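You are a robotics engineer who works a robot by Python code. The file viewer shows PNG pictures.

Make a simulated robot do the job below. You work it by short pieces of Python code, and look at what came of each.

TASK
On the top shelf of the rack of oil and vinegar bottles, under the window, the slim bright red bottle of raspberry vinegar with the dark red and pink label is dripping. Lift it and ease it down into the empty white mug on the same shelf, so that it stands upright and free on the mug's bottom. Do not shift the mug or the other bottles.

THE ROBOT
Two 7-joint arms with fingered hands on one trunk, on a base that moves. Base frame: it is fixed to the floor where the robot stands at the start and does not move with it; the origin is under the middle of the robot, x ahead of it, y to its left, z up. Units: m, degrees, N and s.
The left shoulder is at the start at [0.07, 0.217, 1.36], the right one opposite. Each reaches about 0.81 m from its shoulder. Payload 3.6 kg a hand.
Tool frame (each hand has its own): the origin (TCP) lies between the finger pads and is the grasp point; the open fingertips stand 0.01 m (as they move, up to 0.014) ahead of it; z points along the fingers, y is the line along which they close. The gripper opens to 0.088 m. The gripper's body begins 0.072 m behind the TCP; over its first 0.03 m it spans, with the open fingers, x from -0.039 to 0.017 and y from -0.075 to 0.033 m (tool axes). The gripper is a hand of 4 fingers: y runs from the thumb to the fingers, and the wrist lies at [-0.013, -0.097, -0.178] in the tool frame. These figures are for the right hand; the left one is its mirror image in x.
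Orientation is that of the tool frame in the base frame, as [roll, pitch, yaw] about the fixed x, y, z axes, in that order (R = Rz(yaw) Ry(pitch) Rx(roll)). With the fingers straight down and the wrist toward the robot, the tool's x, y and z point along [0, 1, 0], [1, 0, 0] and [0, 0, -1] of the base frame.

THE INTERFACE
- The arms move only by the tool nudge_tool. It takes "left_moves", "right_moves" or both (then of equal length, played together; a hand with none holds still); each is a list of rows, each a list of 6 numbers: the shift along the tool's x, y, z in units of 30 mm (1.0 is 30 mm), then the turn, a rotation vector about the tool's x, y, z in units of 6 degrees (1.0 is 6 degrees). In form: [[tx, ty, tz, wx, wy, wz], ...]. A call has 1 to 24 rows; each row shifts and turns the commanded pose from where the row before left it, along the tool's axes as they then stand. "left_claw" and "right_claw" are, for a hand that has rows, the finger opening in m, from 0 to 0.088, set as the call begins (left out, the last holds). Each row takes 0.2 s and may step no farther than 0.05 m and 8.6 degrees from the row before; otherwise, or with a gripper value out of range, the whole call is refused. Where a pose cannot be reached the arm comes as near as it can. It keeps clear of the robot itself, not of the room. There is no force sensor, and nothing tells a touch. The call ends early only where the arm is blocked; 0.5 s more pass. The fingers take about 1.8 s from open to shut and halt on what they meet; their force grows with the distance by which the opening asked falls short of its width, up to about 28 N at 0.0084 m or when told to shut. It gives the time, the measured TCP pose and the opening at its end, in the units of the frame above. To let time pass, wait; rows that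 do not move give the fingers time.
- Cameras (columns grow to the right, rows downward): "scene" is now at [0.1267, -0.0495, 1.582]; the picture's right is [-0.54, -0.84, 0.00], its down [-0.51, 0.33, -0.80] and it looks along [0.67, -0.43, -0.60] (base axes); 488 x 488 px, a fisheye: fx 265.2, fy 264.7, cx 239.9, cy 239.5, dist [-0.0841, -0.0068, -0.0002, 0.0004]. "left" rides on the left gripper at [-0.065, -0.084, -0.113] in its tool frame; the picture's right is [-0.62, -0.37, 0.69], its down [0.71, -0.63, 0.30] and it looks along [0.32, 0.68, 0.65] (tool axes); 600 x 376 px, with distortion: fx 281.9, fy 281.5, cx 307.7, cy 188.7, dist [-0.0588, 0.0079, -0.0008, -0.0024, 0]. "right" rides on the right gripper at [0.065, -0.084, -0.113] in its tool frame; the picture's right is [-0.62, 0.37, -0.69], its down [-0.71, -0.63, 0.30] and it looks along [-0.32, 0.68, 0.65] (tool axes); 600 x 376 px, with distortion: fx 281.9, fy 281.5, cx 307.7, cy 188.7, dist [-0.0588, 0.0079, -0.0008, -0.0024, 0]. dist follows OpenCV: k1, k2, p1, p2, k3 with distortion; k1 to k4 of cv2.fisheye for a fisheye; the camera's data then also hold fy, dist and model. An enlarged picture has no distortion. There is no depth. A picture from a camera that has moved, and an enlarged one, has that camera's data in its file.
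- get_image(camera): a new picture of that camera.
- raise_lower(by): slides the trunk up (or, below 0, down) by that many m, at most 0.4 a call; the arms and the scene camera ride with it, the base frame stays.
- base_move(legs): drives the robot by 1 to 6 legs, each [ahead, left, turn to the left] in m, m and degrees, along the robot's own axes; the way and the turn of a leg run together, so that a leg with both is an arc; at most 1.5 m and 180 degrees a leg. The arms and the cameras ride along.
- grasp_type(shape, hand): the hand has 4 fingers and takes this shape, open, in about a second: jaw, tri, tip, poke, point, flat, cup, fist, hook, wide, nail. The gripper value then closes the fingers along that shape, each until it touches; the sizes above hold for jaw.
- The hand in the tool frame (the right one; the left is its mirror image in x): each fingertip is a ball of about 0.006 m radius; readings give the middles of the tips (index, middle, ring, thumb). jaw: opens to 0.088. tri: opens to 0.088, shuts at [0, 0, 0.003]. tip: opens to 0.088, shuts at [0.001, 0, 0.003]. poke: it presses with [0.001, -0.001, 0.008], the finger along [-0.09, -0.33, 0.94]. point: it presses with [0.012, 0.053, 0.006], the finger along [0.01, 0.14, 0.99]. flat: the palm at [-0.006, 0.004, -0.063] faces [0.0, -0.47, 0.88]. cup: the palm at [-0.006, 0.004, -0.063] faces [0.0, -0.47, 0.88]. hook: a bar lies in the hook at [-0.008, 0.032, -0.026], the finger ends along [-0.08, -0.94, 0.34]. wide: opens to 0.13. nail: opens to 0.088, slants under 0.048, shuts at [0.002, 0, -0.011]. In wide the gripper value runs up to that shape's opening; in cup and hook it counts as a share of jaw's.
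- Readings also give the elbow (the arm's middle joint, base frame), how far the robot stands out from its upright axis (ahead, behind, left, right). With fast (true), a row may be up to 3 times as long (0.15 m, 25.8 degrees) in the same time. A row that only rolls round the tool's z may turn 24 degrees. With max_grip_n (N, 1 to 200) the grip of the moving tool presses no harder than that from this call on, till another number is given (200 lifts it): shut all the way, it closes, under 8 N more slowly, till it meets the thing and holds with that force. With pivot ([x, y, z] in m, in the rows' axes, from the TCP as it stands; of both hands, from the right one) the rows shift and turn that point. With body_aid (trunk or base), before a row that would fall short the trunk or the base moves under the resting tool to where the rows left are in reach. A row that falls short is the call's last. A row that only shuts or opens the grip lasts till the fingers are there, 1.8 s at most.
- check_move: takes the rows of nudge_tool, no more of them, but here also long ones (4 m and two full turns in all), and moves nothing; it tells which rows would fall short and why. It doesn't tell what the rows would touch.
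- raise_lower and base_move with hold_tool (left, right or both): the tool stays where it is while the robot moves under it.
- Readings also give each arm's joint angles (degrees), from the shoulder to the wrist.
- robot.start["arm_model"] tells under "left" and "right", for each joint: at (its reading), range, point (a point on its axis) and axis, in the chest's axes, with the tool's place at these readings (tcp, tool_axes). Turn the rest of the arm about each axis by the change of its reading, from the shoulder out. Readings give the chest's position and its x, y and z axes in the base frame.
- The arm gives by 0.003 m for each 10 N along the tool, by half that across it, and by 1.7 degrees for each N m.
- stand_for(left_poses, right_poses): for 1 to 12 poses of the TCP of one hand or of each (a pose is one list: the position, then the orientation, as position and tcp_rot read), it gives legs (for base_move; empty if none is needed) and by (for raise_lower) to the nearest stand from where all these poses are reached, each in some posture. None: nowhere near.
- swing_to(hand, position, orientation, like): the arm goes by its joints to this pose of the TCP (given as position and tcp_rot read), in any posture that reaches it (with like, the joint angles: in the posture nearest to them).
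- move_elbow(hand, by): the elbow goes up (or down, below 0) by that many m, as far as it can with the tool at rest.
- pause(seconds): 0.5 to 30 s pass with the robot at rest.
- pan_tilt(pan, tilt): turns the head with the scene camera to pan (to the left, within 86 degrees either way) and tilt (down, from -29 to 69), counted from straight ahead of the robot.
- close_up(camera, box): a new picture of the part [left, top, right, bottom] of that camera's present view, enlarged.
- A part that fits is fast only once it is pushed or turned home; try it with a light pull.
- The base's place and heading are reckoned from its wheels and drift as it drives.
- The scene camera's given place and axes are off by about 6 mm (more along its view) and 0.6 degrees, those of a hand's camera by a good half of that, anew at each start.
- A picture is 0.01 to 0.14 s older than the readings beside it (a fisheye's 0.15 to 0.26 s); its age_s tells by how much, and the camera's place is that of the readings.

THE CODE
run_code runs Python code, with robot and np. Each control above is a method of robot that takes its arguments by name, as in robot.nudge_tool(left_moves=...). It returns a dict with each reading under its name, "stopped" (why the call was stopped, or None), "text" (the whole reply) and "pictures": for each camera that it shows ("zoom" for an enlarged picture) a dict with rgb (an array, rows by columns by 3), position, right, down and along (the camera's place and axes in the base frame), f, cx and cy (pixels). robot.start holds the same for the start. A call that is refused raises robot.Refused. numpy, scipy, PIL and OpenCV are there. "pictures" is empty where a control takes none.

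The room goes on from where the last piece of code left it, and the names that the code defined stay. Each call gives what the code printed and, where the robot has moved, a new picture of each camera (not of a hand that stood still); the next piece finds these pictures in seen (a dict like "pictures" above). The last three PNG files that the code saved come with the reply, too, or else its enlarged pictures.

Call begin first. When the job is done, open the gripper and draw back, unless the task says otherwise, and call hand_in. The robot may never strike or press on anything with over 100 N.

Request:
begin()

```text
The code runs in /workdir/runs/start0.
time_s: 0.0
left_position: [0.4107, -0.0163, 1.6109]
left_tcp_rot: [-180.0, 0.0, 90.0]
left_grip_width: 0.0873
left_shape: jaw
left_fingertips: [[-0.0049, 0.0485, 0.0025], [0.009, 0.0504, 0.0028], [0.0224, 0.0498, 0.0007], [0.0005, -0.0504, 0.0008]]
left_joint angles: [142.7, 9.8, -77.6, 64.3, 98.0, -110.0, 57.6]
left_elbow: [0.2317, 0.2368, 1.5875]
right_position: [0.3427, -0.4448, 1.6394]
right_tcp_rot: [-180.0, -0.1, 90.0]
right_grip_width: 0.0877
right_shape: jaw
right_fingertips: [[0.0054, 0.049, 0.0021], [-0.008, 0.0498, 0.0033], [-0.0227, 0.0497, 0.0002], [-0.0003, -0.0502, 0.0017]]
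right_joint angles: [10.0, 130.7, 32.7, 61.9, 122.7, -105.0, -2.7]
right_elbow: [0.0602, -0.4188, 1.5568]
trunk travel left (down, up): [-0.85, 0.09]
robot x, y, heading: [0.0029, -0.0015, 0.0]
stands out: [0.474, 0.323, 0.373, 0.508]
chest position: [0.0004, 0.0006, 1.3603]
chest axes: [[1.0, 0.0, 0.0], [0.0, 1.0, -0.0001], [0.0, 0.0001, 1.0]]
head pan, tilt: [-32.9, 37.2]
at 0 s; pictures: scene, right, left
```

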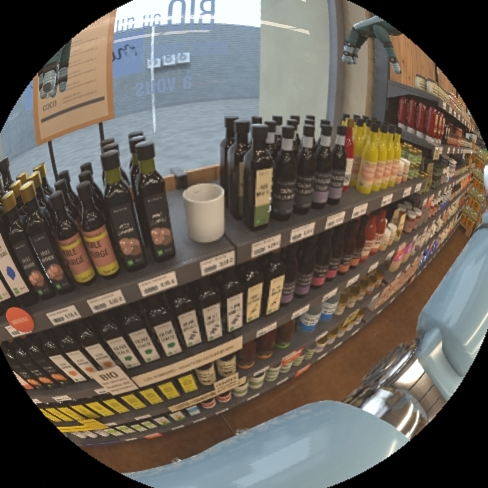

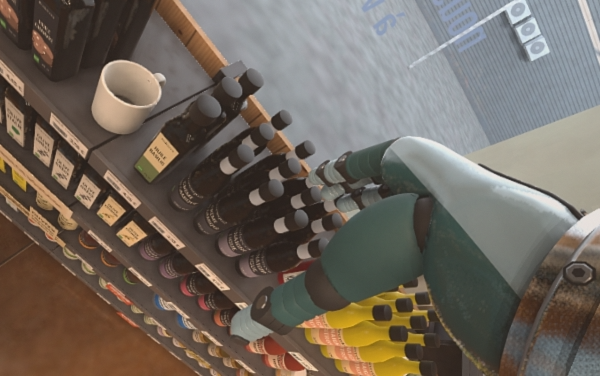

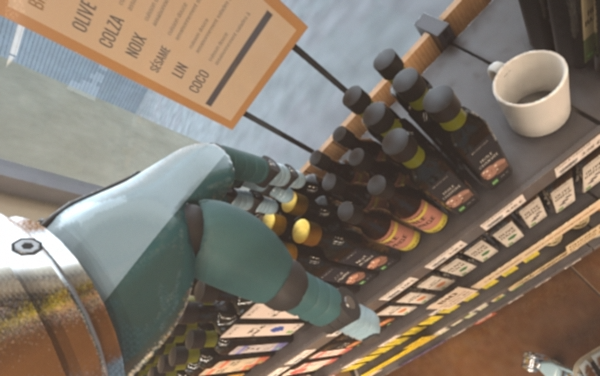

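```python
import numpy as np, cv2
from PIL import Image
print(robot.start.keys())
for k,p in robot.start['pictures'].items():
    print(k,{a:b for a,b in p.items() if a!='rgb'})
print(robot.start['arm_model'])
z=robot.close_up(camera='scene',box=[300,90,420,210])
Image.fromarray(z['pictures']['zoom']['rgb']).save('z1.png')
print({a:b for a,b in z['pictures']['zoom'].items() if a!='rgb'}, z['pictures']['zoom']['rgb'].shape)
z2=robot.close_up(camera='scene',box=[150,130,290,270])
Image.fromarray(z2['pictures']['zoom']['rgb']).save('z2.png')
```

```text
dict_keys(['stopped', 'text', 'time_s', 'left_position', 'left_tcp_rot', 'left_grip_width', 'left_shape', 'left_fingertips', 'left_joint angles', 'left_elbow', 'right_position', 'right_tcp_rot', 'right_grip_width', 'right_shape', 'right_fingertips', 'right_joint angles', 'right_elbow', 'trunk travel left (down, up)', 'robot x, y, heading', 'stands out', 'chest position', 'chest axes', 'head pan, tilt', 'pictures', 'arm_model'])
scene {'position': array([ 0.1267, -0.0495,  1.582 ]), 'right': array([-5.429e-01, -8.398e-01,  1.000e-04]), 'down': array([-0.508 ,  0.3284, -0.7963]), 'along': array([ 0.6687, -0.4324, -0.6049]), 'f': 265.2, 'cx': 239.9, 'cy': 239.5, 'fy': 264.7, 'dist': array([-0.0841, -0.0068, -0.0002,  0.0004]), 'model': 'fisheye', 'age_s': 0.16}
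right {'position': array([ 0.2588, -0.3782,  1.7519]), 'right': array([ 0.3674, -0.621 ,  0.6923]), 'down': array([-0.63  , -0.7138, -0.3059]), 'along': array([ 0.6842, -0.3238, -0.6535]), 'f': 281.9, 'cx': 307.7, 'cy': 188.7, 'fy': 281.5, 'dist': array([-0.0588,  0.0079, -0.0008, -0.0024,  0.    ]), 'model': 'radial', 'age_s': 0.04}
left {'position': array([ 0.3261, -0.0812,  1.7239]), 'right': array([-0.3677, -0.6194, -0.6936]), 'down': array([-0.6302,  0.7145, -0.304 ]), 'along': array([ 0.6838,  0.3253, -0.6531]), 'f': 281.9, 'cx': 307.7, 'cy': 188.7, 'fy': 281.5, 'dist': array([-0.0588,  0.0079, -0.0008, -0.0024,  0.    ]), 'model': 'radial', 'age_s': 0.022}
{'left': {'at': [142.66, 9.8, -77.57, 64.27, 97.97, -110.05, 57.57], 'range': [[-66.0, 170.0], [-23.0, 147.0], [-147.0, 147.0], [2.0, 144.0], [-164.0, 164.0], [-115.0, 115.0], [-172.0, 172.0]], 'point': [[0.07, 0.149, 0.0], [0.07, 0.2171, 0.0], [0.1197, 0.2312, 0.0652], [0.2337, 0.2362, 0.2249], [0.2705, 0.1709, 0.3017], [0.3136, -0.0032, 0.4283], [0.3467, -0.0032, 0.3843]], 'axis': [[0.0, -1.0, -0.0001], [-0.7951, -0.0001, 0.6065], [-0.5977, -0.1701, -0.7835], [0.7986, -0.2121, -0.5632], [-0.1961, 0.7931, -0.5767], [-0.6742, -0.5361, -0.5079], [-0.6016, -0.0002, 0.7988]], 'slides': [False, False, False, False, False, False, False], 'tcp': [0.4104, -0.0157, 0.2504], 'tool_axes': [[0.0, 1.0, 0.0003], [1.0, 0.0, -0.0003], [-0.0003, 0.0003, -1.0]]}, 'right': {'at': [10.0, 130.74, 32.72, 61.91, 122.66, -105.0, -2.66], 'range': [[-66.0, 170.0], [-23.0, 147.0], [-147.0, 147.0], [2.0, 144.0], [-164.0, 164.0], [-115.0, 115.0], [-172.0, 172.0]], 'point': [[0.07, -0.1493, 0.0], [0.07, -0.2173, 0.0], [0.0606, -0.2803, 0.0534], [0.0607, -0.4171, 0.1941], [0.111, -0.4461, 0.2844], [0.2459, -0.4561, 0.4572], [0.279, -0.4561,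 0.4133]], 'axis': [[0.0, -1.0, -0.0001], [-0.9848, 0.0, -0.1736], [-0.1133, -0.7578, 0.6426], [-0.6429, 0.549, 0.5341], [0.615, -0.0456, 0.7872], [-0.0374, -0.9989, -0.0287], [0.6016, 0.0005, -0.7988]], 'slides': [False, False, False, False, False, False, False], 'tcp': [0.3428, -0.4434, 0.2794], 'tool_axes': [[0.0003, 1.0, 0.0008], [1.0, -0.0003, -0.0002], [-0.0002, 0.0008, -1.0]]}}
{'position': array([ 0.1267, -0.0495,  1.582 ]), 'right': array([-5.429e-01, -8.398e-01,  1.000e-04]), 'down': array([-0.508 ,  0.3284, -0.7963]), 'along': array([ 0.6687, -0.4324, -0.6049]), 'f': 557.3, 'cx': -130.0, 'cy': 532.6, 'age_s': 0.16} (488, 488, 3)
at 0 s; pictures: z1.png, z2.png
```

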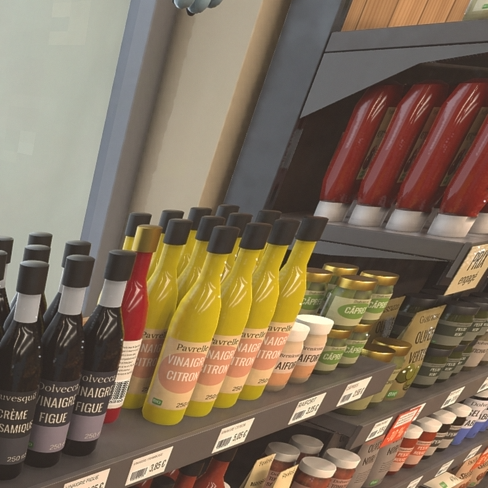

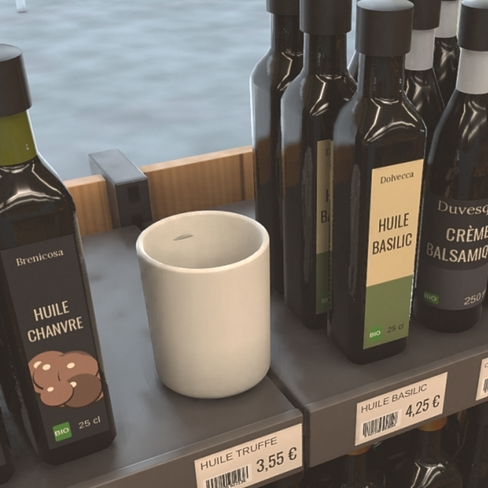

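```python
from scipy.spatial.transform import Rotation as Rot
def ray(p,u,v):
    fy=p.get('fy',p['f'])
    if 'dist' in p and p.get('model')=='fisheye':
        K=np.array([[p['f'],0,p['cx']],[0,fy,p['cy']],[0,0,1]])
        x,y=cv2.fisheye.undistortPoints(np.array([[[u,v]]],float),K,np.array(p['dist'],float))[0,0]
    elif 'dist' in p:
        K=np.array([[p['f'],0,p['cx']],[0,fy,p['cy']],[0,0,1]])
        x,y=cv2.undistortPoints(np.array([[[u,v]]],float),K,np.array(p['dist'],float))[0,0]
    else:
        x,y=(u-p['cx'])/p['f'],(v-p['cy'])/fy
    d=np.array(p['right'])*x+np.array(p['down'])*y+np.array(p['along'])
    return np.array(p['position'],float),d/np.linalg.norm(d)
def proj(p,X):
    X=np.atleast_2d(np.array(X,float))-np.array(p['position'])
    c=np.stack([X@np.array(p['right']),X@np.array(p['down']),X@np.array(p['along'])],1)
    fy=p.get('fy',p['f'])
    K=np.array([[p['f'],0,p['cx']],[0,fy,p['cy']],[0,0,1]])
    if 'dist' in p and p.get('model')=='fisheye':
        return cv2.fisheye.projectPoints(c.reshape(-1,1,3),np.zeros(3),np.zeros(3),K,np.array(p['dist'],float))[0].reshape(-1,2)
    if 'dist' in p:
        return cv2.projectPoints(c,np.zeros(3),np.zeros(3),K,np.array(p['dist'],float))[0].reshape(-1,2)
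    return np.stack([c[:,0]/c[:,2]*p['f']+p['cx'],c[:,1]/c[:,2]*fy+p['cy']],1)
def tri(*rays):
    A=np.zeros((3,3));b=np.zeros(3)
    for o,d in rays:
        M=np.eye(3)-np.outer(d,d);A+=M;b+=M@o
    X=np.linalg.solve(A,b)
    return X,[float(np.linalg.norm(np.cross(X-o,d))) for o,d in rays]
def onz(r,z):
    o,d=r;return o+d*(z-o[2])/d[2]
def zoom(cam,box,name=None):
    p=robot.close_up(camera=cam,box=[int(b) for b in box])['pictures']['zoom']
    if name: Image.fromarray(p['rgb']).save(name)
    return p
np.set_printoptions(precision=4,suppress=True)
S0=robot.start['pictures']
zs0a=z['pictures']['zoom'];zs0b=z2['pictures']['zoom']
zr0=zoom('right',[70,40,190,160],'a.png')
zl0=zoom('left',[470,35,590,155],'b.png')
zr1=zoom('right',[220,190,440,376],'c.png')
print(zr0['rgb'].shape)
```

```text
(377, 600, 3)
at 0 s; pictures: a.png, b.png, c.png
```

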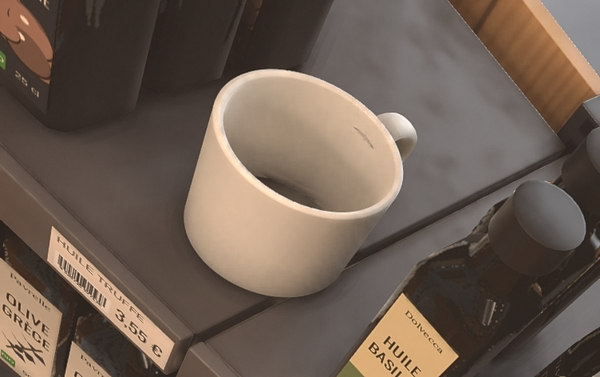

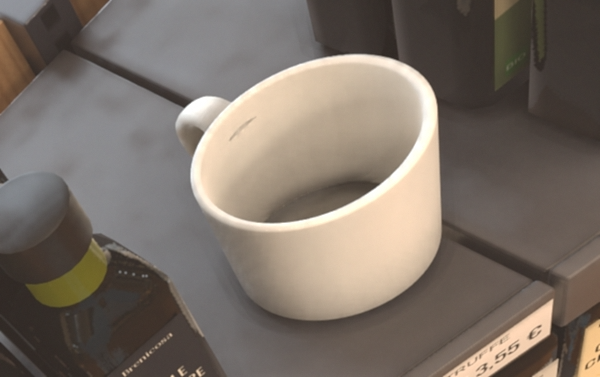

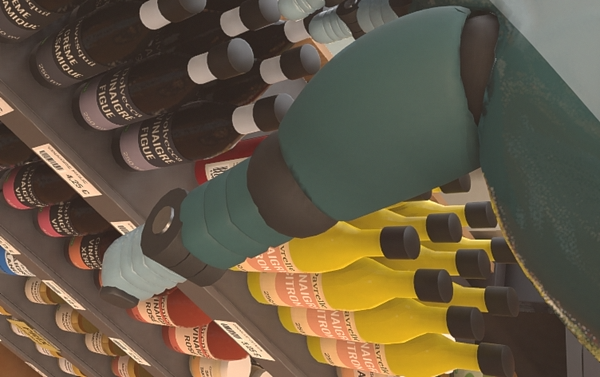

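```python
print(tri(ray(zr0,308,143),ray(zl0,314,143),ray(zs0b,203,241)))
print(tri(ray(zr0,308,143),ray(zl0,314,143)))
# scratch mark inside
print(tri(ray(zr0,364,136),ray(zl0,242,128),ray(zs0b,183,237)))
# shelf corner at price tag
print('tag corner',tri(ray(zr0,176,345),ray(zl0,553,287),ray(zs0b,302,425)))
# basil cap top
print('fig cap', tri(ray(zr1,283,110),ray(zs0a,121,254)))
print('lemon cap', tri(ray(zr1,412,242),ray(zs0a,179,222)))
r=ray(zs0a,149,228)
for zz in (1.35,1.38,1.4,1.42,1.45): print(onz(r,zz))
```

```text
(array([ 0.5376, -0.2377,  1.3557]), [0.0005777263912759244, 0.004770739991730417, 0.004394962242636943])
(array([ 0.5333, -0.2397,  1.3624]), [0.0006904318946162749, 0.0006904318946162861])
(array([ 0.5766, -0.2405,  1.3407]), [0.0006673298456840807, 0.004018441582009759, 0.003539131576329932])
tag corner (array([ 0.4667, -0.2618,  1.2517]), [0.0027769159561615597, 0.006476492383321147, 0.004629211510258204])
fig cap (array([ 0.5013, -0.5901,  1.4671]), [0.0012940593219655278, 0.0012940593219656858])
lemon cap (array([ 0.5169, -0.7477,  1.4794]), [0.025812940441586444, 0.025812940441586642])
[ 1.0493 -1.4615  1.35  ]
[ 0.93   -1.2789  1.38  ]
[ 0.8505 -1.1572  1.4   ]
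[ 0.771  -1.0354  1.42  ]
[ 0.6516 -0.8529  1.45  ]
at 0 s; pictures: none, as the robot has not moved
```

```python
r=robot.pan_tilt(pan=-80,tilt=50)
print(r['text'])
p=r['pictures']['scene'] if r['pictures'] else robot.get_image(camera='scene')['pictures']['scene']
Image.fromarray(p['rgb']).resize((976,976),Image.LANCZOS).save('a.png')
```

```text
time_s: 1.6
left_position: [0.4109, -0.0163, 1.6109]
left_tcp_rot: [-180.0, 0.0, 90.0]
left_grip_width: 0.0873
left_shape: jaw
left_fingertips: [[-0.0049, 0.0485, 0.0025], [0.009, 0.0504, 0.0028], [0.0224, 0.0498, 0.0007], [0.0005, -0.0504, 0.0008]]
left_joint angles: [142.7, 9.8, -77.6, 64.3, 98.0, -110.1, 57.6]
left_elbow: [0.2317, 0.2368, 1.5875]
right_position: [0.3429, -0.4449, 1.6393]
right_tcp_rot: [-180.0, -0.1, 90.0]
right_grip_width: 0.0877
right_shape: jaw
right_fingertips: [[0.0054, 0.049, 0.0021], [-0.008, 0.0498, 0.0033], [-0.0227, 0.0497, 0.0002], [-0.0003, -0.0502, 0.0017]]
right_joint angles: [10.0, 130.7, 32.7, 61.9, 122.7, -105.0, -2.7]
right_elbow: [0.0602, -0.4188, 1.5568]
trunk travel left (down, up): [-0.85, 0.09]
robot x, y, heading: [0.0029, -0.0015, 0.0]
stands out: [0.474, 0.323, 0.373, 0.508]
chest position: [0.0006, 0.0006, 1.3603]
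chest axes: [[1.0, 0.0, -0.0001], [0.0, 1.0, -0.0001], [0.0001, 0.0001, 1.0]]
head pan, tilt: [-80.1, 50.0]
at 2 s; pictures: scene, a.png
```

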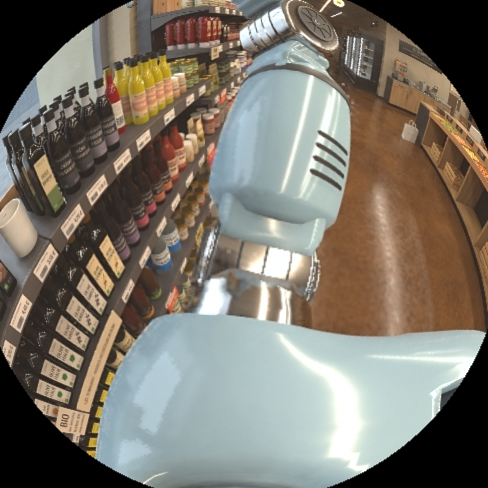

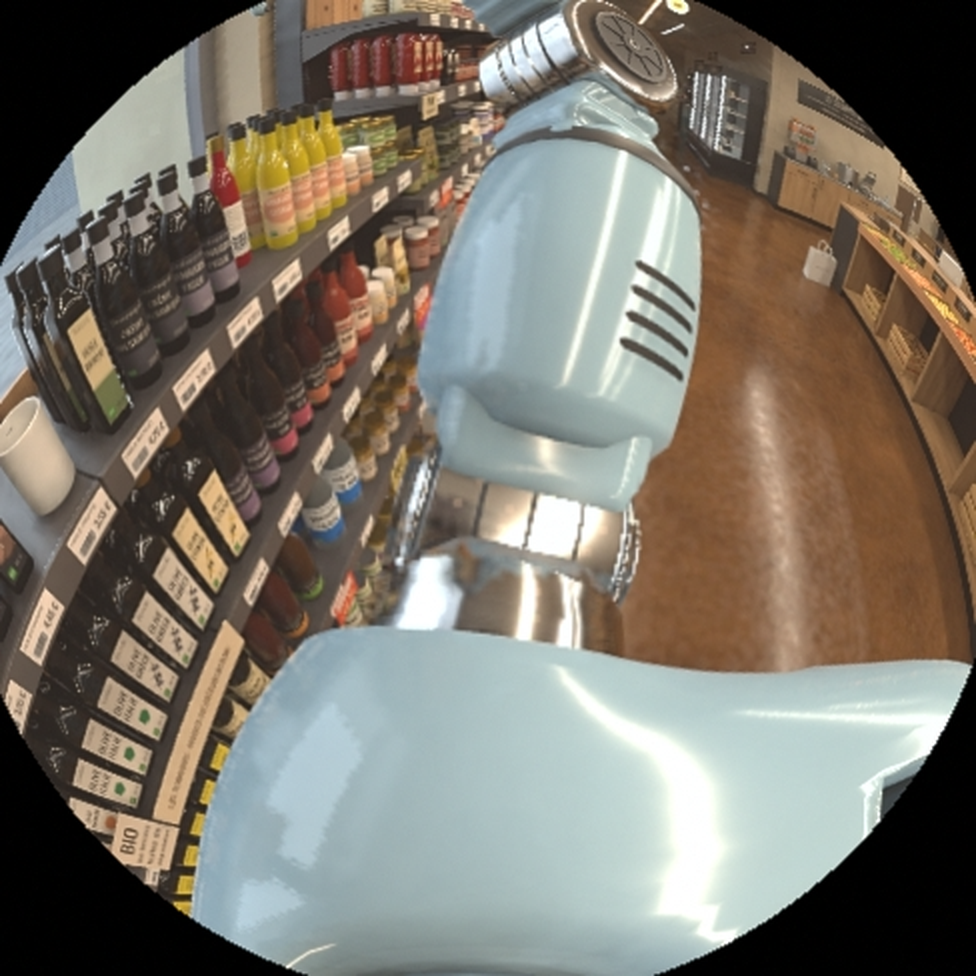

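```python
def st(r):
    for k in ['stopped','time_s','right_position','right_tcp_rot','right_grip_width','right_fingertips','right_joint angles','right_elbow','left_position','trunk travel left (down, up)','robot x, y, heading','stands out']:
        print(k,':',r.get(k))
zs1=zoom('scene',[80,40,160,150])
robot.pan_tilt(pan=-25,tilt=28)
r=robot.base_move(legs=[[0,-0.35,0]])
st(r)
```

```text
stopped : None
time_s : 8.0
right_position : [0.3408, -0.7962, 1.6389]
right_tcp_rot : [-179.9, -0.1, 89.9]
right_grip_width : 0.0877
right_fingertips : [[0.0054, 0.049, 0.0021], [-0.008, 0.0498, 0.0033], [-0.0227, 0.0497, 0.0002], [-0.0003, -0.0502, 0.0017]]
right_joint angles : [10.1, 130.7, 32.7, 62.1, 122.6, -105.0, -2.6]
right_elbow : [0.0586, -0.7726, 1.5548]
left_position : [0.4099, -0.3689, 1.6106]
trunk travel left (down, up) : [-0.85, 0.09]
robot x, y, heading : [-0.0026, -0.351, -0.2]
stands out : [0.475, 0.337, 0.372, 0.509]
at 8 s; pictures: scene, right, left, 010_zoom.png
```

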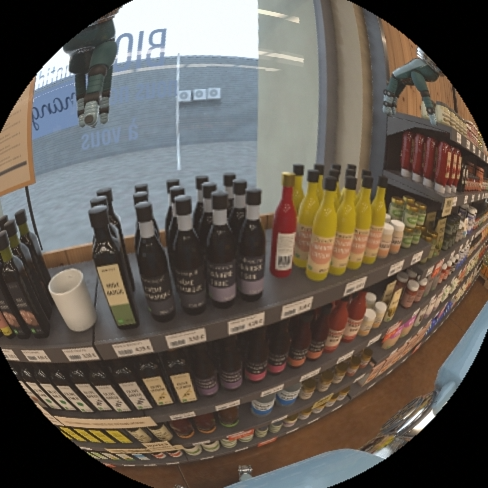

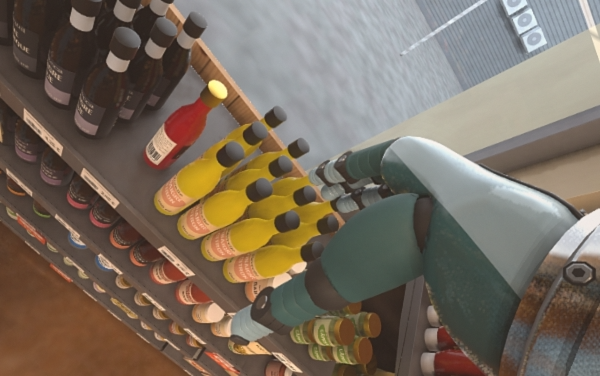

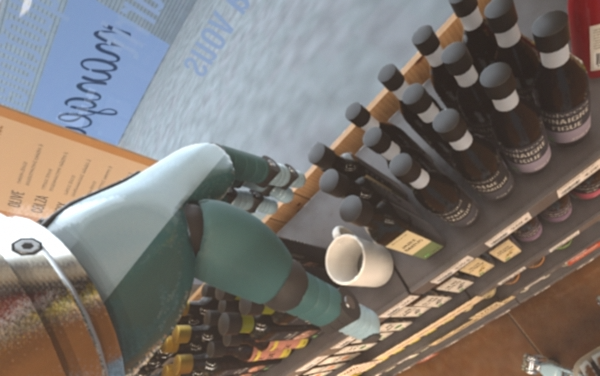

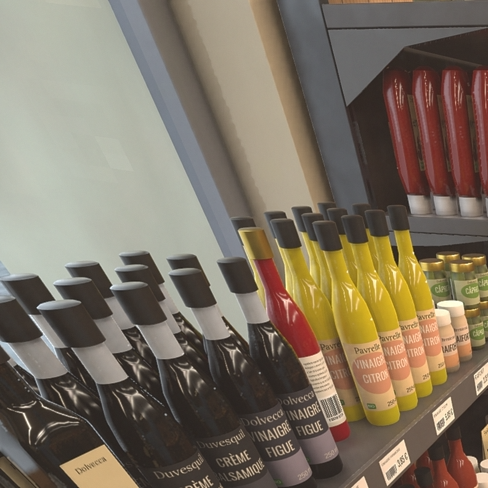

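```python
S1=dict(seen)
zs2=zoom('scene',[225,160,345,290],'a.png')
zr2=zoom('right',[110,50,290,190],'b.png')
zl2=zoom('left',[300,205,420,305],'c.png')
```

```text
at 8 s; pictures: a.png, b.png, c.png
```

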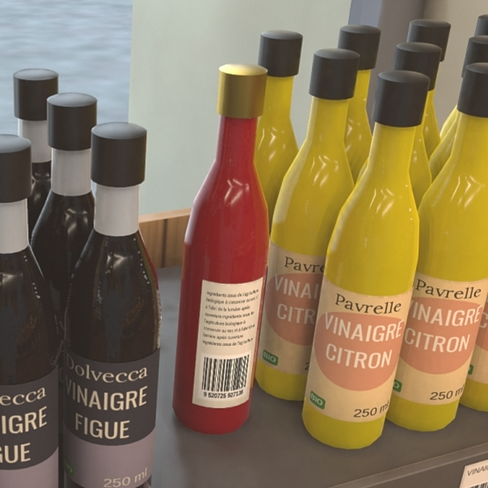

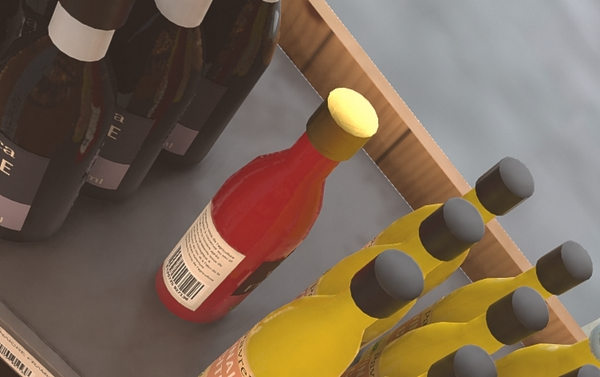

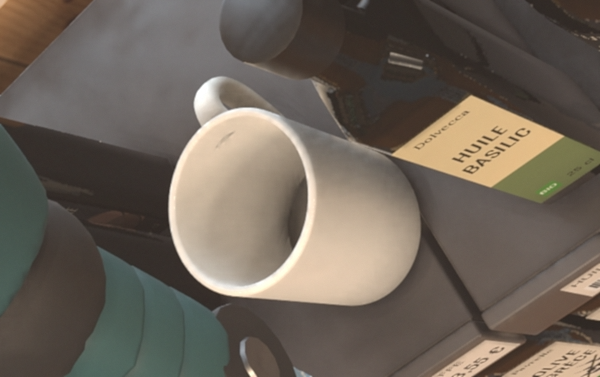

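```python
print('red cap',tri(ray(zs2,243,69),ray(zr2,353,112)))
print('red cap',tri(ray(zs2,243,69),ray(zr2,353,112),ray(zs0a,149,227),ray(zs1,250,229)))
print('lemon1',tri(ray(zs2,403,76),ray(zr2,398,275)))
print('lemon2',tri(ray(zs2,337,54),ray(zr2,461,220)))
print('lemon3',tri(ray(zs2,282,35),ray(zr2,516,177)))
print('fig1',tri(ray(zs2,119,130),ray(S1['right'],127,38),ray(S1['left'],552,26),ray(zr1,283,110)))
print('fig1 hands',tri(ray(S1['right'],127,38),ray(S1['left'],552,26),ray(zr1,283,110)))
print('fig2',tri(ray(zs2,73,99),ray(S1['right'],166,28)))
print('fig3',tri(ray(zs2,36,75),ray(S1['right'],197,21)))
print('mug',tri(ray(zr0,308,143),ray(zl0,314,143),ray(zl2,242,202)))
print('mark',tri(ray(zr0,364,136),ray(zl0,242,128),ray(zl2,224,140)))
```

```text
red cap (array([ 0.5371, -0.686 ,  1.4802]), [0.0009277850522377715, 0.0009277850522378001])
red cap (array([ 0.5397, -0.6855,  1.4808]), [0.0012869476488642719, 0.003139216281217517, 0.0032586887180794492, 0.004873379620062676])
lemon1 (array([ 0.4889, -0.7545,  1.4797]), [0.0015394089267292725, 0.0015394089267293195])
lemon2 (array([ 0.5454, -0.7574,  1.4797]), [0.001133308831759569, 0.0011333088317596822])
lemon3 (array([ 0.6043, -0.7625,  1.4794]), [0.000877232546738583, 0.0008772325467381187])
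fig1 (array([ 0.4937, -0.5883,  1.4712]), [0.0016720224054477331, 0.0017452844117699987, 0.0027975963784571917, 0.002661656994909829])
fig1 hands (array([ 0.4937, -0.5889,  1.4706]), [0.001132109041503929, 0.0023349764493047426, 0.0031698384082827456])
fig2 (array([ 0.5508, -0.5913,  1.4706]), [0.0018528144386859586, 0.0018528144386860937])
fig3 (array([ 0.6074, -0.5949,  1.4698]), [0.0021484152968813744, 0.0021484152968812755])
mug (array([ 0.5378, -0.2419,  1.3557]), [0.004505030332452719, 0.000919302744931068, 0.0038022454146854163])
mark (array([ 0.5762, -0.2437,  1.3416]), [0.0033624155600322516, 0.0008789908917273808, 0.002758765533671317])
at 8 s; pictures: none, as the robot has not moved
```

```python
def axis_rz(p,u,v,c):
    o,d=ray(p,u,v)
    t=((np.array(c[:2])-o[:2])@d[:2])/(d[:2]@d[:2])
    X=o+t*d
    return np.cross(d[:2]/np.linalg.norm(d[:2]),X[:2]-np.array(c[:2])),X[2]
def cr(a,b): return a[0]*b[1]-a[1]*b[0]
def axis_rz(p,u,v,c):
    o,d=ray(p,u,v)
    t=((np.array(c[:2])-o[:2])@d[:2])/(d[:2]@d[:2])
    X=o+t*d
    return round(float(cr(d[:2]/np.linalg.norm(d[:2]),X[:2]-np.array(c[:2]))),4),round(float(X[2]),4)
c=(0.5371,-0.686)
for uv in [(219,72),(267,72),(217,110),(263,113),(220,125),(257,128),(216,158),(254,165),(184,240),(269,240),(173,400),(250,410)]:
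    print(uv,axis_rz(zs2,*uv,c))
for uv in [(329,96),(377,131),(307,127),(350,157),(157,283),(225,312),(213,198),(300,245)]:
    print(uv,axis_rz(zr2,*uv,c))
def circ(c,r,z,n=90):
    a=np.linspace(0,2*np.pi,n);return np.stack([c[0]+r*np.cos(a),c[1]+r*np.sin(a),np.full(n,z)],1)
def overlay(p,curves,name,scale=2):
    im=cv2.resize(np.ascontiguousarray(p['rgb']),None,fx=scale,fy=scale,interpolation=cv2.INTER_CUBIC)
    for C in curves:
        for u,v in (proj(p,C)+0.5)*scale-0.5:
            if abs(u)<1e4 and abs(v)<1e4: cv2.circle(im,(int(round(u)),int(round(v))),1,(0,255,255),-1)
    if name: Image.fromarray(im).save(name)
    return im
cs=[circ(c,0.0145,1.479),circ(c,0.0145,1.456),circ(c,0.0255,1.262),circ(c,0.0255,1.375)]
overlay(zs2,cs,'a.png');overlay(zr2,cs,'b.png')
m=(0.535,-0.240)
overlay(zl0,[circ(m,0.041,1.36),circ(m,0.041,1.265)],'c.png');
```

```text
(219, 72) (0.0134, 1.4788)
(267, 72) (-0.0121, 1.4799)
(217, 110) (0.0129, 1.4577)
(263, 113) (-0.0122, 1.4574)
(220, 125) (0.0106, 1.4493)
(257, 128) (-0.0098, 1.4488)
(216, 158) (0.0113, 1.43)
(254, 165) (-0.0102, 1.4272)
(184, 240) (0.0264, 1.3782)
(269, 240) (-0.0232, 1.3823)
(173, 400) (0.0268, 1.263)
(250, 410) (-0.0234, 1.2614)
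(329, 96) (0.012, 1.4765)
(377, 131) (-0.0139, 1.4814)
(307, 127) (0.0107, 1.4501)
(350, 157) (-0.0132, 1.4549)
(157, 283) (0.0199, 1.2332)
(225, 312) (-0.0241, 1.2562)
(213, 198) (0.0244, 1.3543)
(300, 245) (-0.0267, 1.372)
at 8 s; pictures: a.png, b.png, c.png
```

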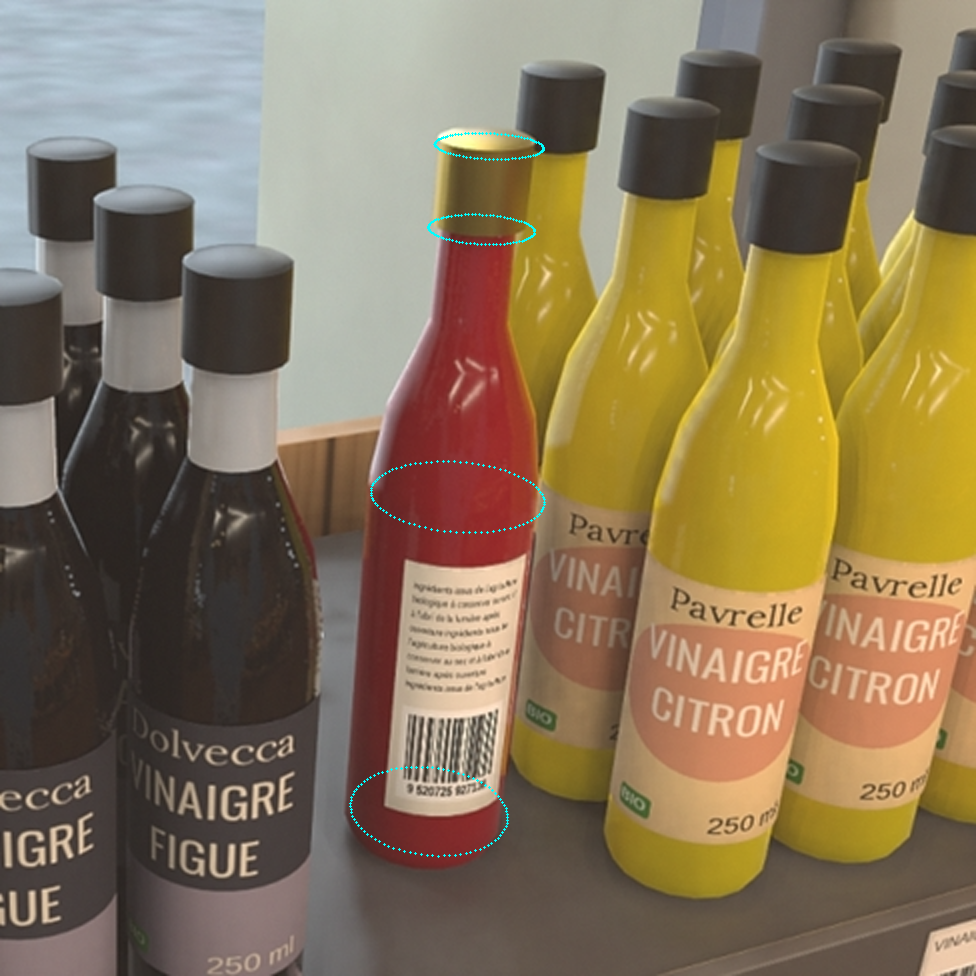

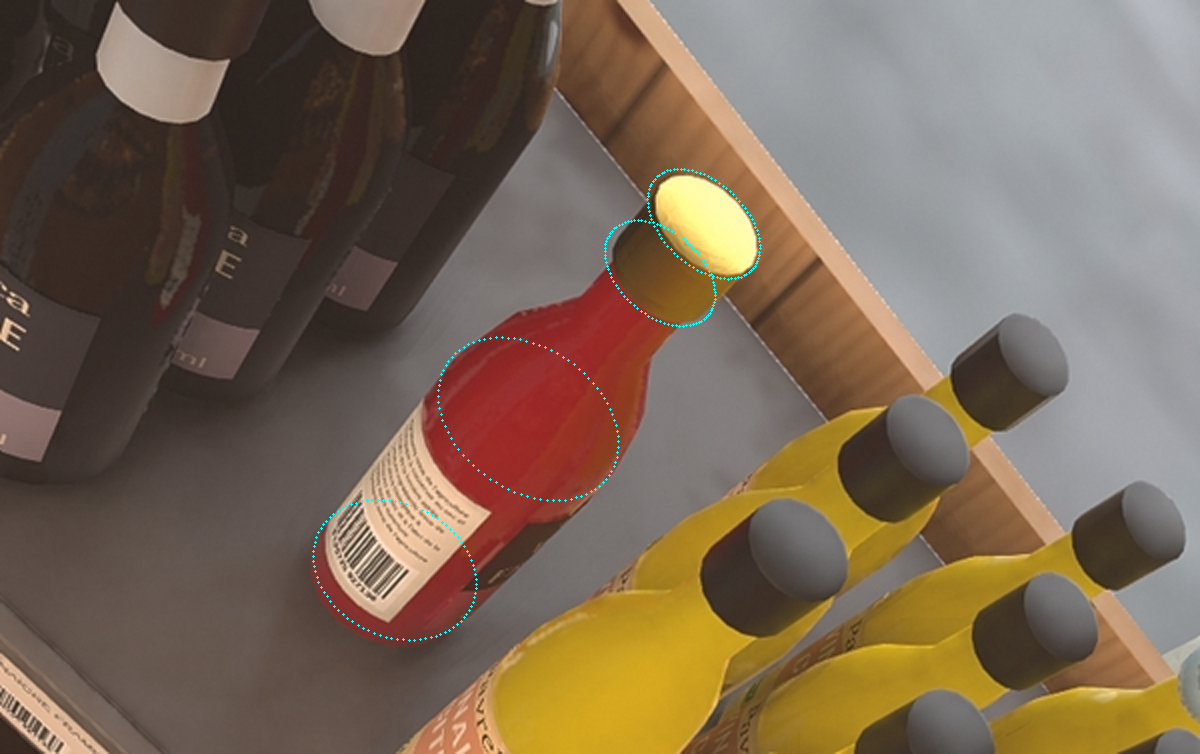

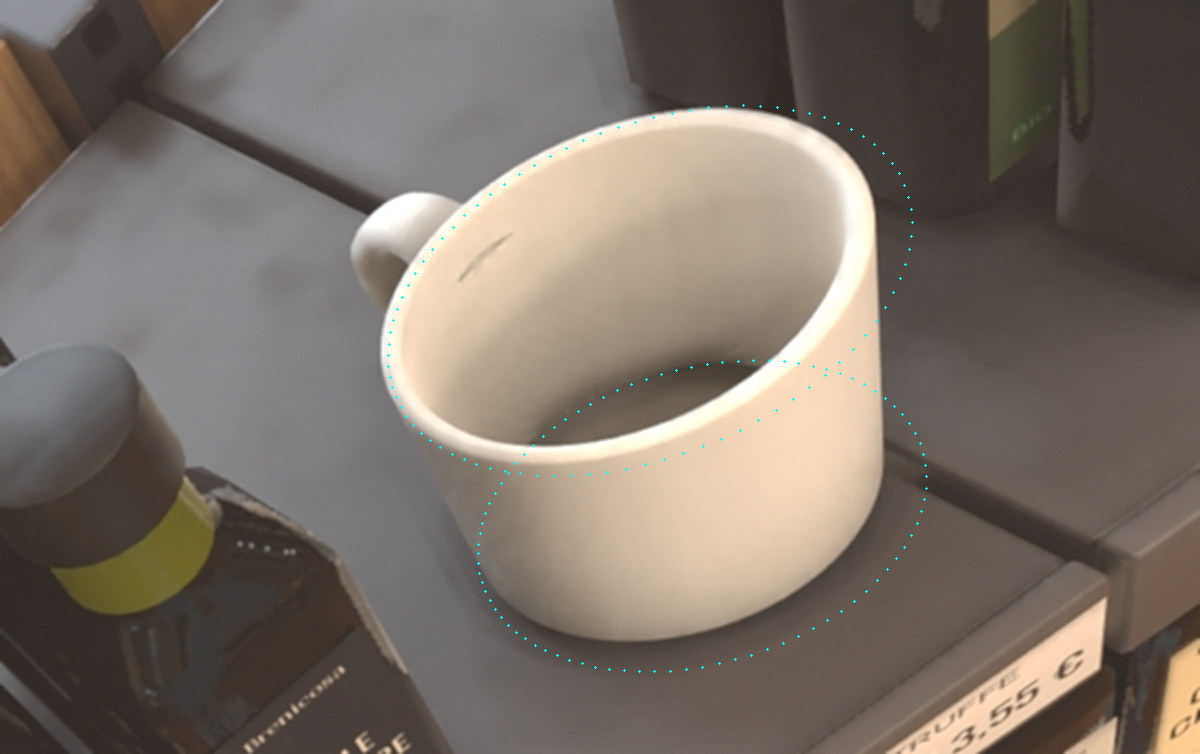

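```python
last=r
def Rm(rpy): return Rot.from_euler('xyz',rpy,degrees=True).as_matrix()
DOWN=[180,0,90]
def mkrows(p0,R0,way,step=0.02,astep=4.0,long=False):
    rows=[];p=np.array(p0,float);R=R0.copy()
    for p1,R1 in way:
        p1=np.array(p1,float)
        rv=Rot.from_matrix(R.T@R1).as_rotvec()
        n=1 if long else max(1,int(np.ceil(np.linalg.norm(p1-p)/step-1e-6)),int(np.ceil(np.degrees(np.linalg.norm(rv))/astep-1e-6)))
        dp=(p1-p)/n
        for i in range(n):
            rows.append([float(x) for x in list(R.T@dp/0.03)+list(np.degrees(rv)/n/6)])
            R=R@Rot.from_rotvec(rv/n).as_matrix();p=p+dp
    return rows
poses=[[0.537,-0.686,1.55]+DOWN,[0.537,-0.686,1.447]+DOWN,[0.537,-0.686,1.72]+DOWN,[0.537,-0.24,1.72]+DOWN,[0.537,-0.24,1.455]+DOWN]
print(robot.stand_for(right_poses=poses)['text'])
rows=mkrows(last['right_position'],Rm(last['right_tcp_rot']),[(p[:3],Rm(p[3:])) for p in poses[:3]],long=True)
print(robot.check_move(right_moves=rows)['text'])
```

```text
legs: None
by: None
right hand would fall short: row 3 (row 3: joint 2 at its end (1 is at the shoulder); short by 0.103 m and 0.0 degrees; no clear posture reaches the last pose from here; with body_aid the robot looks for a place from which the rows are in reach)
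right fingertips at the last pose, as now bent (base frame): [[0.585, -0.681, 1.719], [0.586, -0.695, 1.718], [0.586, -0.709, 1.721], [0.486, -0.686, 1.719]]
at 8 s; pictures: scene
```

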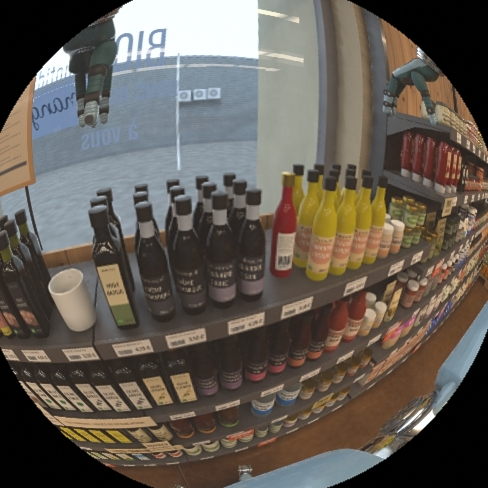

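```python
from scipy.optimize import least_squares
AM=robot.start['arm_model']
def fk(hand,q,chest):
    m=AM[hand];R=np.eye(3);t=np.zeros(3);pts=[]
    for i in range(7):
        a=np.array(m['axis'][i]);p=np.array(m['point'][i])
        pts.append(R@p+t+chest)
        Ri=Rot.from_rotvec(a/np.linalg.norm(a)*np.radians(q[i]-m['at'][i])).as_matrix()
        t=t+R@(p-Ri@p);R=R@Ri
    return R@np.array(m['tcp'])+t+chest,R@np.array(m['tool_axes']).T,pts
def ik(hand,p,R,q0,chest):
    rg=np.array(AM[hand]['range']);mid=rg.mean(1);half=(rg[:,1]-rg[:,0])/2
    def f(q):
        P,RR,_=fk(hand,q,chest)
        return np.r_[(P-p)*1000,np.degrees(Rot.from_matrix(RR.T@R).as_rotvec())*5,0.3*((q-mid)/half)**5]
    s=least_squares(f,np.clip(q0,rg[:,0]+1,rg[:,1]-1),bounds=(rg[:,0],rg[:,1]))
    return s.x,np.linalg.norm(s.fun[:3]),np.min(np.minimum(s.x-rg[:,0],rg[:,1]-s.x))
print(fk('right',last['right_joint angles'],np.array(last['chest position']))[:2])
way=[[0.537,-0.686,1.447],[0.537,-0.68,1.61],[0.40,-0.68,1.61],[0.40,-0.46,1.61],[0.40,-0.24,1.61],[0.537,-0.24,1.61],[0.537,-0.24,1.455]]
for by in (-0.35,-0.25,-0.15):
    print('base y',by)
    q=np.array(last['right_joint angles'])
    for w in way:
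        q,e,mg=ik('right',np.array(w),Rm(DOWN),q,np.array([0,by,1.44]))
        print(w,q.round(0),round(e,1),round(mg,1),fk('right',q,np.array([0,by,1.44]))[2][3].round(2))
print(robot.stand_for(right_poses=[w+DOWN for w in way])['text'])
```

```text
(array([ 0.3419, -0.7955,  1.6392]), array([[ 0.0003,  1.    , -0.0006],
       [ 1.    , -0.0003, -0.0006],
       [-0.0006, -0.0006, -1.    ]]))
base y -0.35
[0.537, -0.686, 1.447] [-22. 116.  39.  99. 100. -66.  27.] 0.0 31.0 [ 0.14 -0.81  1.56]
[0.537, -0.68, 1.61] [-29. 130.  62.  71. 107. -86.  17.] 0.0 16.5 [ 0.18 -0.76  1.61]
[0.4, -0.68, 1.61] [ 12. 121.  32.  99. 118. -89.  23.] 0.0 26.0 [ 0.06 -0.8   1.6 ]
[0.4, -0.46, 1.61] [-23. 139.  77. 101. 113. -93.  57.] 0.0 8.3 [ 0.16 -0.73  1.65]
[0.4, -0.24, 1.61] [-34. 147.  90. 107. 107. -81.  77.] 99.5 0.0 [ 0.21 -0.69  1.65]
[0.537, -0.24, 1.61] [-47. 147.  90.  98.  93. -75.  68.] 126.5 0.0 [ 0.25 -0.69  1.61]
[0.537, -0.24, 1.455] [-64. 147.  90. 107.  78. -74.  77.] 101.1 0.0 [ 0.29 -0.69  1.55]
base y -0.25
[0.537, -0.686, 1.447] [-18. 111.  33.  88. 104. -67.  10.] 0.0 36.3 [ 0.13 -0.72  1.54]
[0.537, -0.68, 1.61] [-29. 128.  57.  57. 110. -87.   1.] 0.0 18.5 [ 0.18 -0.67  1.6 ]
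[0.4, -0.68, 1.61] [ 19. 120.  18.  87. 118. -89.   7.] 0.0 25.9 [ 0.05 -0.7   1.59]
[0.4, -0.46, 1.61] [ -7. 127.  58. 103. 116. -90.  43.] 0.0 19.9 [ 0.11 -0.67  1.62]
[0.4, -0.24, 1.61] [-34. 147.  90. 101. 108. -92.  70.] 38.3 0.0 [ 0.21 -0.59  1.65]
[0.537, -0.24, 1.61] [-47. 147.  90.  91.  94. -84.  60.] 69.8 0.0 [ 0.25 -0.59  1.61]
[0.537, -0.24, 1.455] [-63. 147.  90. 102.  80. -81.  70.] 38.0 0.0 [ 0.29 -0.59  1.55]
base y -0.15
[0.537, -0.686, 1.447] [-24. 111.  35.  68. 111. -68. -10.] 0.0 36.2 [ 0.14 -0.62  1.53]
[0.537, -0.68, 1.61] [-44. 142.  69.  12. 106. -94. -28.] 0.2 5.5 [ 0.24 -0.52  1.6 ]
[0.4, -0.68, 1.61] [ 13. 119.  17.  68. 118. -91. -11.] 0.0 24.2 [ 0.07 -0.6   1.59]
[0.4, -0.46, 1.61] [  9. 122.  36. 100. 118. -89.  27.] 0.0 25.4 [ 0.07 -0.59  1.6 ]
[0.4, -0.24, 1.61] [-25. 142.  80.  99. 113. -94.  60.] 0.0 5.3 [ 0.17 -0.52  1.65]
[0.537, -0.24, 1.61] [-47. 147.  90.  81.  95. -91.  49.] 20.2 0.0 [ 0.25 -0.49  1.61]
[0.537, -0.24, 1.455] [-47. 143.  72. 100.  92. -75.  62.] 0.0 4.2 [ 0.25 -0.51  1.59]
legs: [[0.0, 0.075, 0.0], [0.0, 0.0, 30.0]]
by: 0.0
at 8 s; pictures: scene
```

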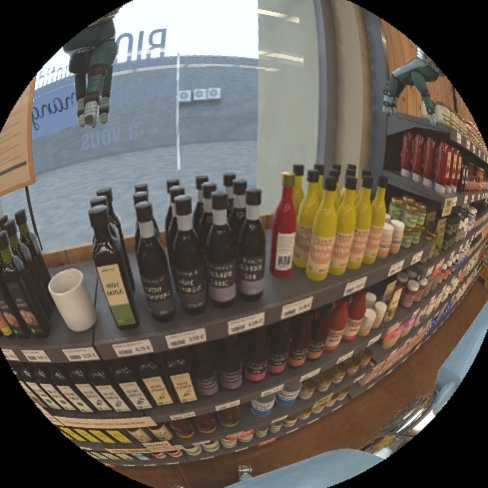

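```python
r=robot.raise_lower(by=0.08); st(r)
r=robot.grasp_type(shape='tri',hand='right'); print(r['right_fingertips'])
last=r
def go(p,rpy=None,hand='right',step=0.02,astep=4.0,claw=None,check=True,via=None,**kw):
    global last
    R0=Rm(last[hand+'_tcp_rot']);R1=R0 if rpy is None else (Rm(rpy) if np.ndim(rpy)==1 else rpy)
    way=[(v,R1) for v in (via or [])]+[(p,R1)]
    rows=mkrows(last[hand+'_position'],R0,way,step,astep)
    for i in range(0,len(rows),24):
        a={hand+'_moves':rows[i:i+24]}
        if check:
            c=robot.check_move(**a)['text']
            if 'fall short' in c and 'would fall short' in c:
                print('NOT MOVED',c);return None
        if claw is not None:a[hand+'_claw']=claw
        last=robot.nudge_tool(**a,**kw)
        if last['stopped']: print('STOPPED',last['stopped']);break
    print(hand,last[hand+'_position'],last[hand+'_tcp_rot'],last[hand+'_grip_width'],last[hand+'_joint angles'])
    return last
go([0.50,-0.686,1.57],DOWN,claw=0.021)
st(last)
```

```text
stopped : None
time_s : 9.6
right_position : [0.3401, -0.7959, 1.718]
right_tcp_rot : [-180.0, 0.1, 89.8]
right_grip_width : 0.0877
right_fingertips : [[0.0054, 0.049, 0.0021], [-0.008, 0.0498, 0.0033], [-0.0227, 0.0497, 0.0002], [-0.0003, -0.0502, 0.0017]]
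right_joint angles : [9.9, 130.9, 32.8, 61.7, 122.7, -105.1, -2.7]
right_elbow : [0.0621, -0.768, 1.6335]
left_position : [0.4099, -0.3687, 1.6899]
trunk travel left (down, up) : [-0.93, 0.01]
robot x, y, heading : [-0.0026, -0.3509, -0.2]
stands out : [0.474, 0.337, 0.372, 0.508]
[[0.0067, 0.0492, 0.0027], [-0.0067, 0.0495, 0.0033], [-0.021, -0.0058, -0.0416], [-0.0003, -0.0502, 0.0017]]
right [0.5012, -0.6841, 1.5697] [-180.0, 0.1, 89.9] 0.0204 [-6.7, 130.1, 31.8, 87.7, 119.8, -73.9, 18.8]
stopped : None
time_s : 13.7
right_position : [0.5012, -0.6841, 1.5697]
right_tcp_rot : [-180.0, 0.1, 89.9]
right_grip_width : 0.0204
right_fingertips : [[0.0076, 0.0156, 0.0045], [-0.0077, 0.0159, 0.0034], [-0.0214, -0.006, -0.0471], [0.0007, -0.0174, 0.0015]]
right_joint angles : [-6.7, 130.1, 31.8, 87.7, 119.8, -73.9, 18.8]
right_elbow : [0.1142, -0.7727, 1.6222]
left_position : [0.4101, -0.3688, 1.6901]
trunk travel left (down, up) : [-0.93, 0.01]
robot x, y, heading : [-0.0026, -0.3509, -0.2]
stands out : [0.551, 0.337, 0.372, 0.494]
at 14 s; pictures: scene, right, left
```

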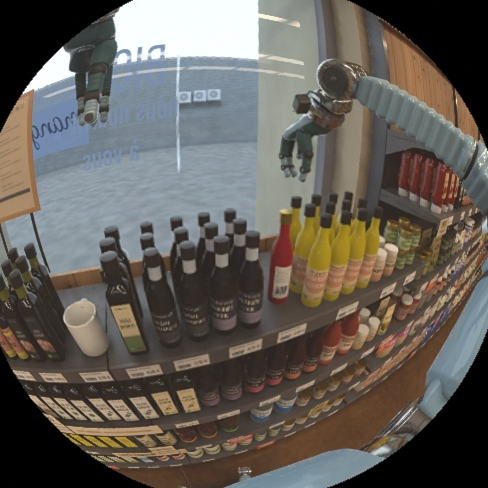

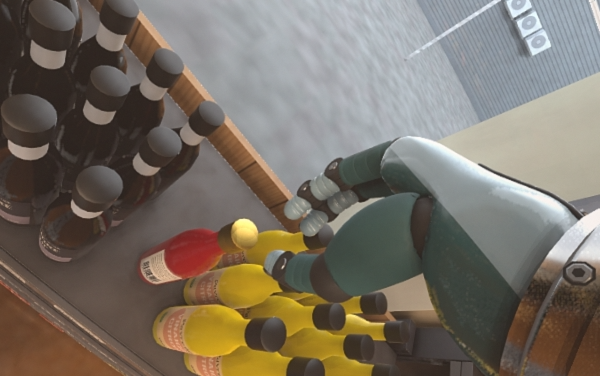

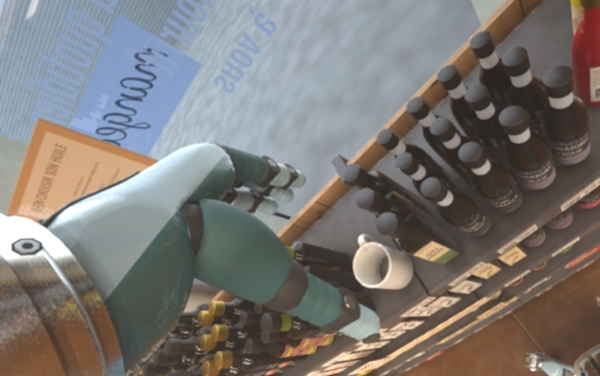

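```python
S2=dict(seen)
zs3=zoom('scene',[240,110,360,230],'a.png')
zr3=zoom('right',[130,160,370,310],'b.png')
Rt=Rm(last['right_tcp_rot']);P=np.array(last['right_position'])
tips=np.array(last['right_fingertips'])@Rt.T+P
cs=[circ(c,0.0128,1.479),circ(c,0.0128,1.456),circ(c,0.025,1.256),tips]
overlay(zr3,cs,'b.png');overlay(zs3,cs,'a.png');
print(proj(zr3,tips),proj(zr3,[[*c,1.48]]))
```

```text
[[408.857  129.7745]
 [452.4039 170.7024]
 [650.9398 250.5739]
 [375.1582 260.0739]] [[287.1284 169.6717]]
at 14 s; pictures: b.png, a.png
```

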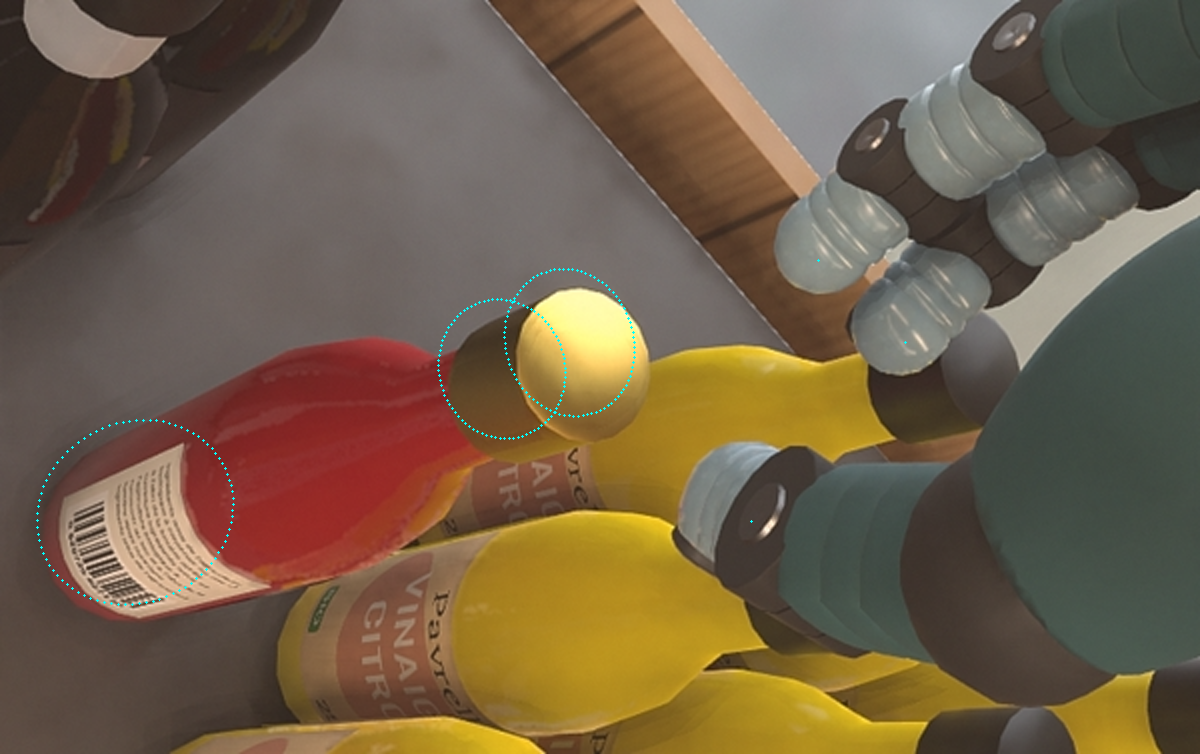

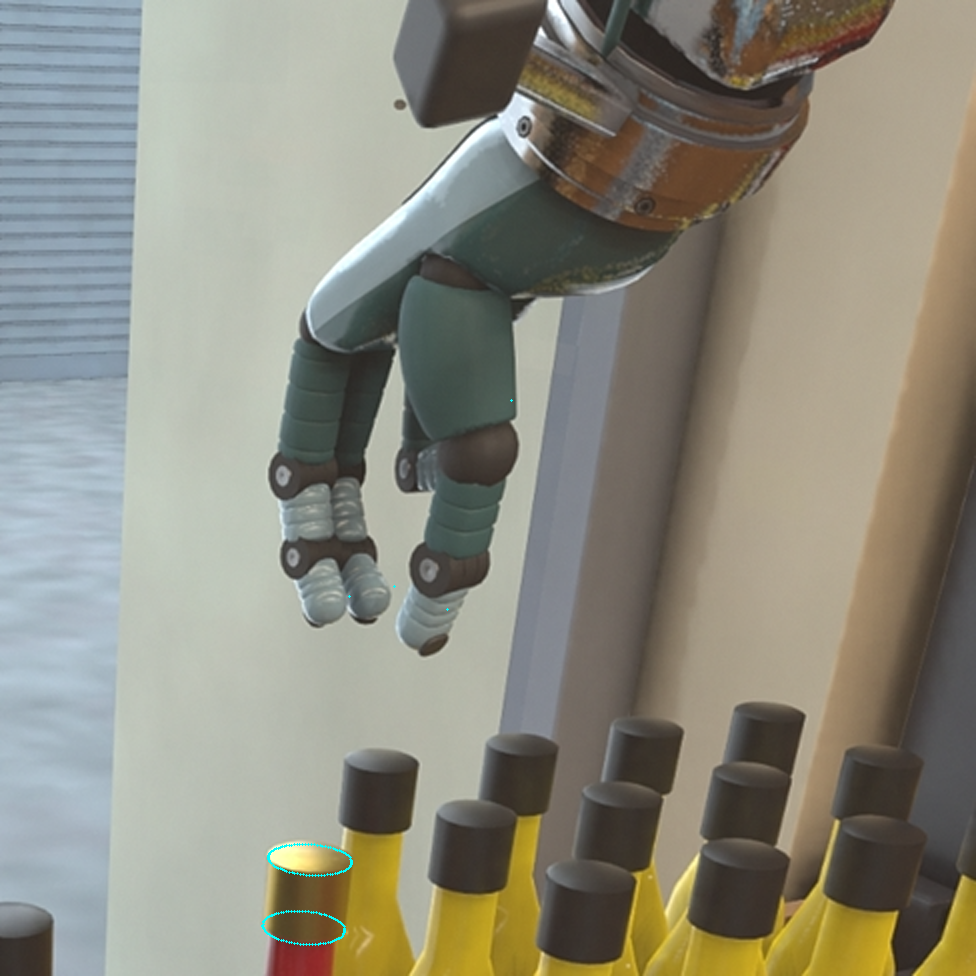

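```python
X,e=tri(ray(zr3,291.5,182),ray(zr2,353,112));print(X,e)
go([0.537,-0.688,1.515],DOWN,claw=0.06,step=0.012)
last=robot.pause(seconds=0.5)
zr4=zoom('right',[180,160,380,330],'b.png')
zs4=zoom('scene',[240,150,340,250],'a.png')
print(last['right_fingertips'])
```

```text
[ 0.5313 -0.6876  1.4854] [0.00047142023398981815, 0.00047142023398954005]
right [0.5355, -0.6887, 1.5158] [-180.0, -0.1, 90.3] 0.0597 [-13.0, 128.9, 30.1, 89.3, 117.0, -66.0, 19.1]
[[0.0068, 0.0353, 0.0041], [-0.0075, 0.0351, 0.0028], [-0.0214, -0.006, -0.0471], [0.0003, -0.0369, 0.0033]]
at 16 s; pictures: scene, right, b.png, a.png
```

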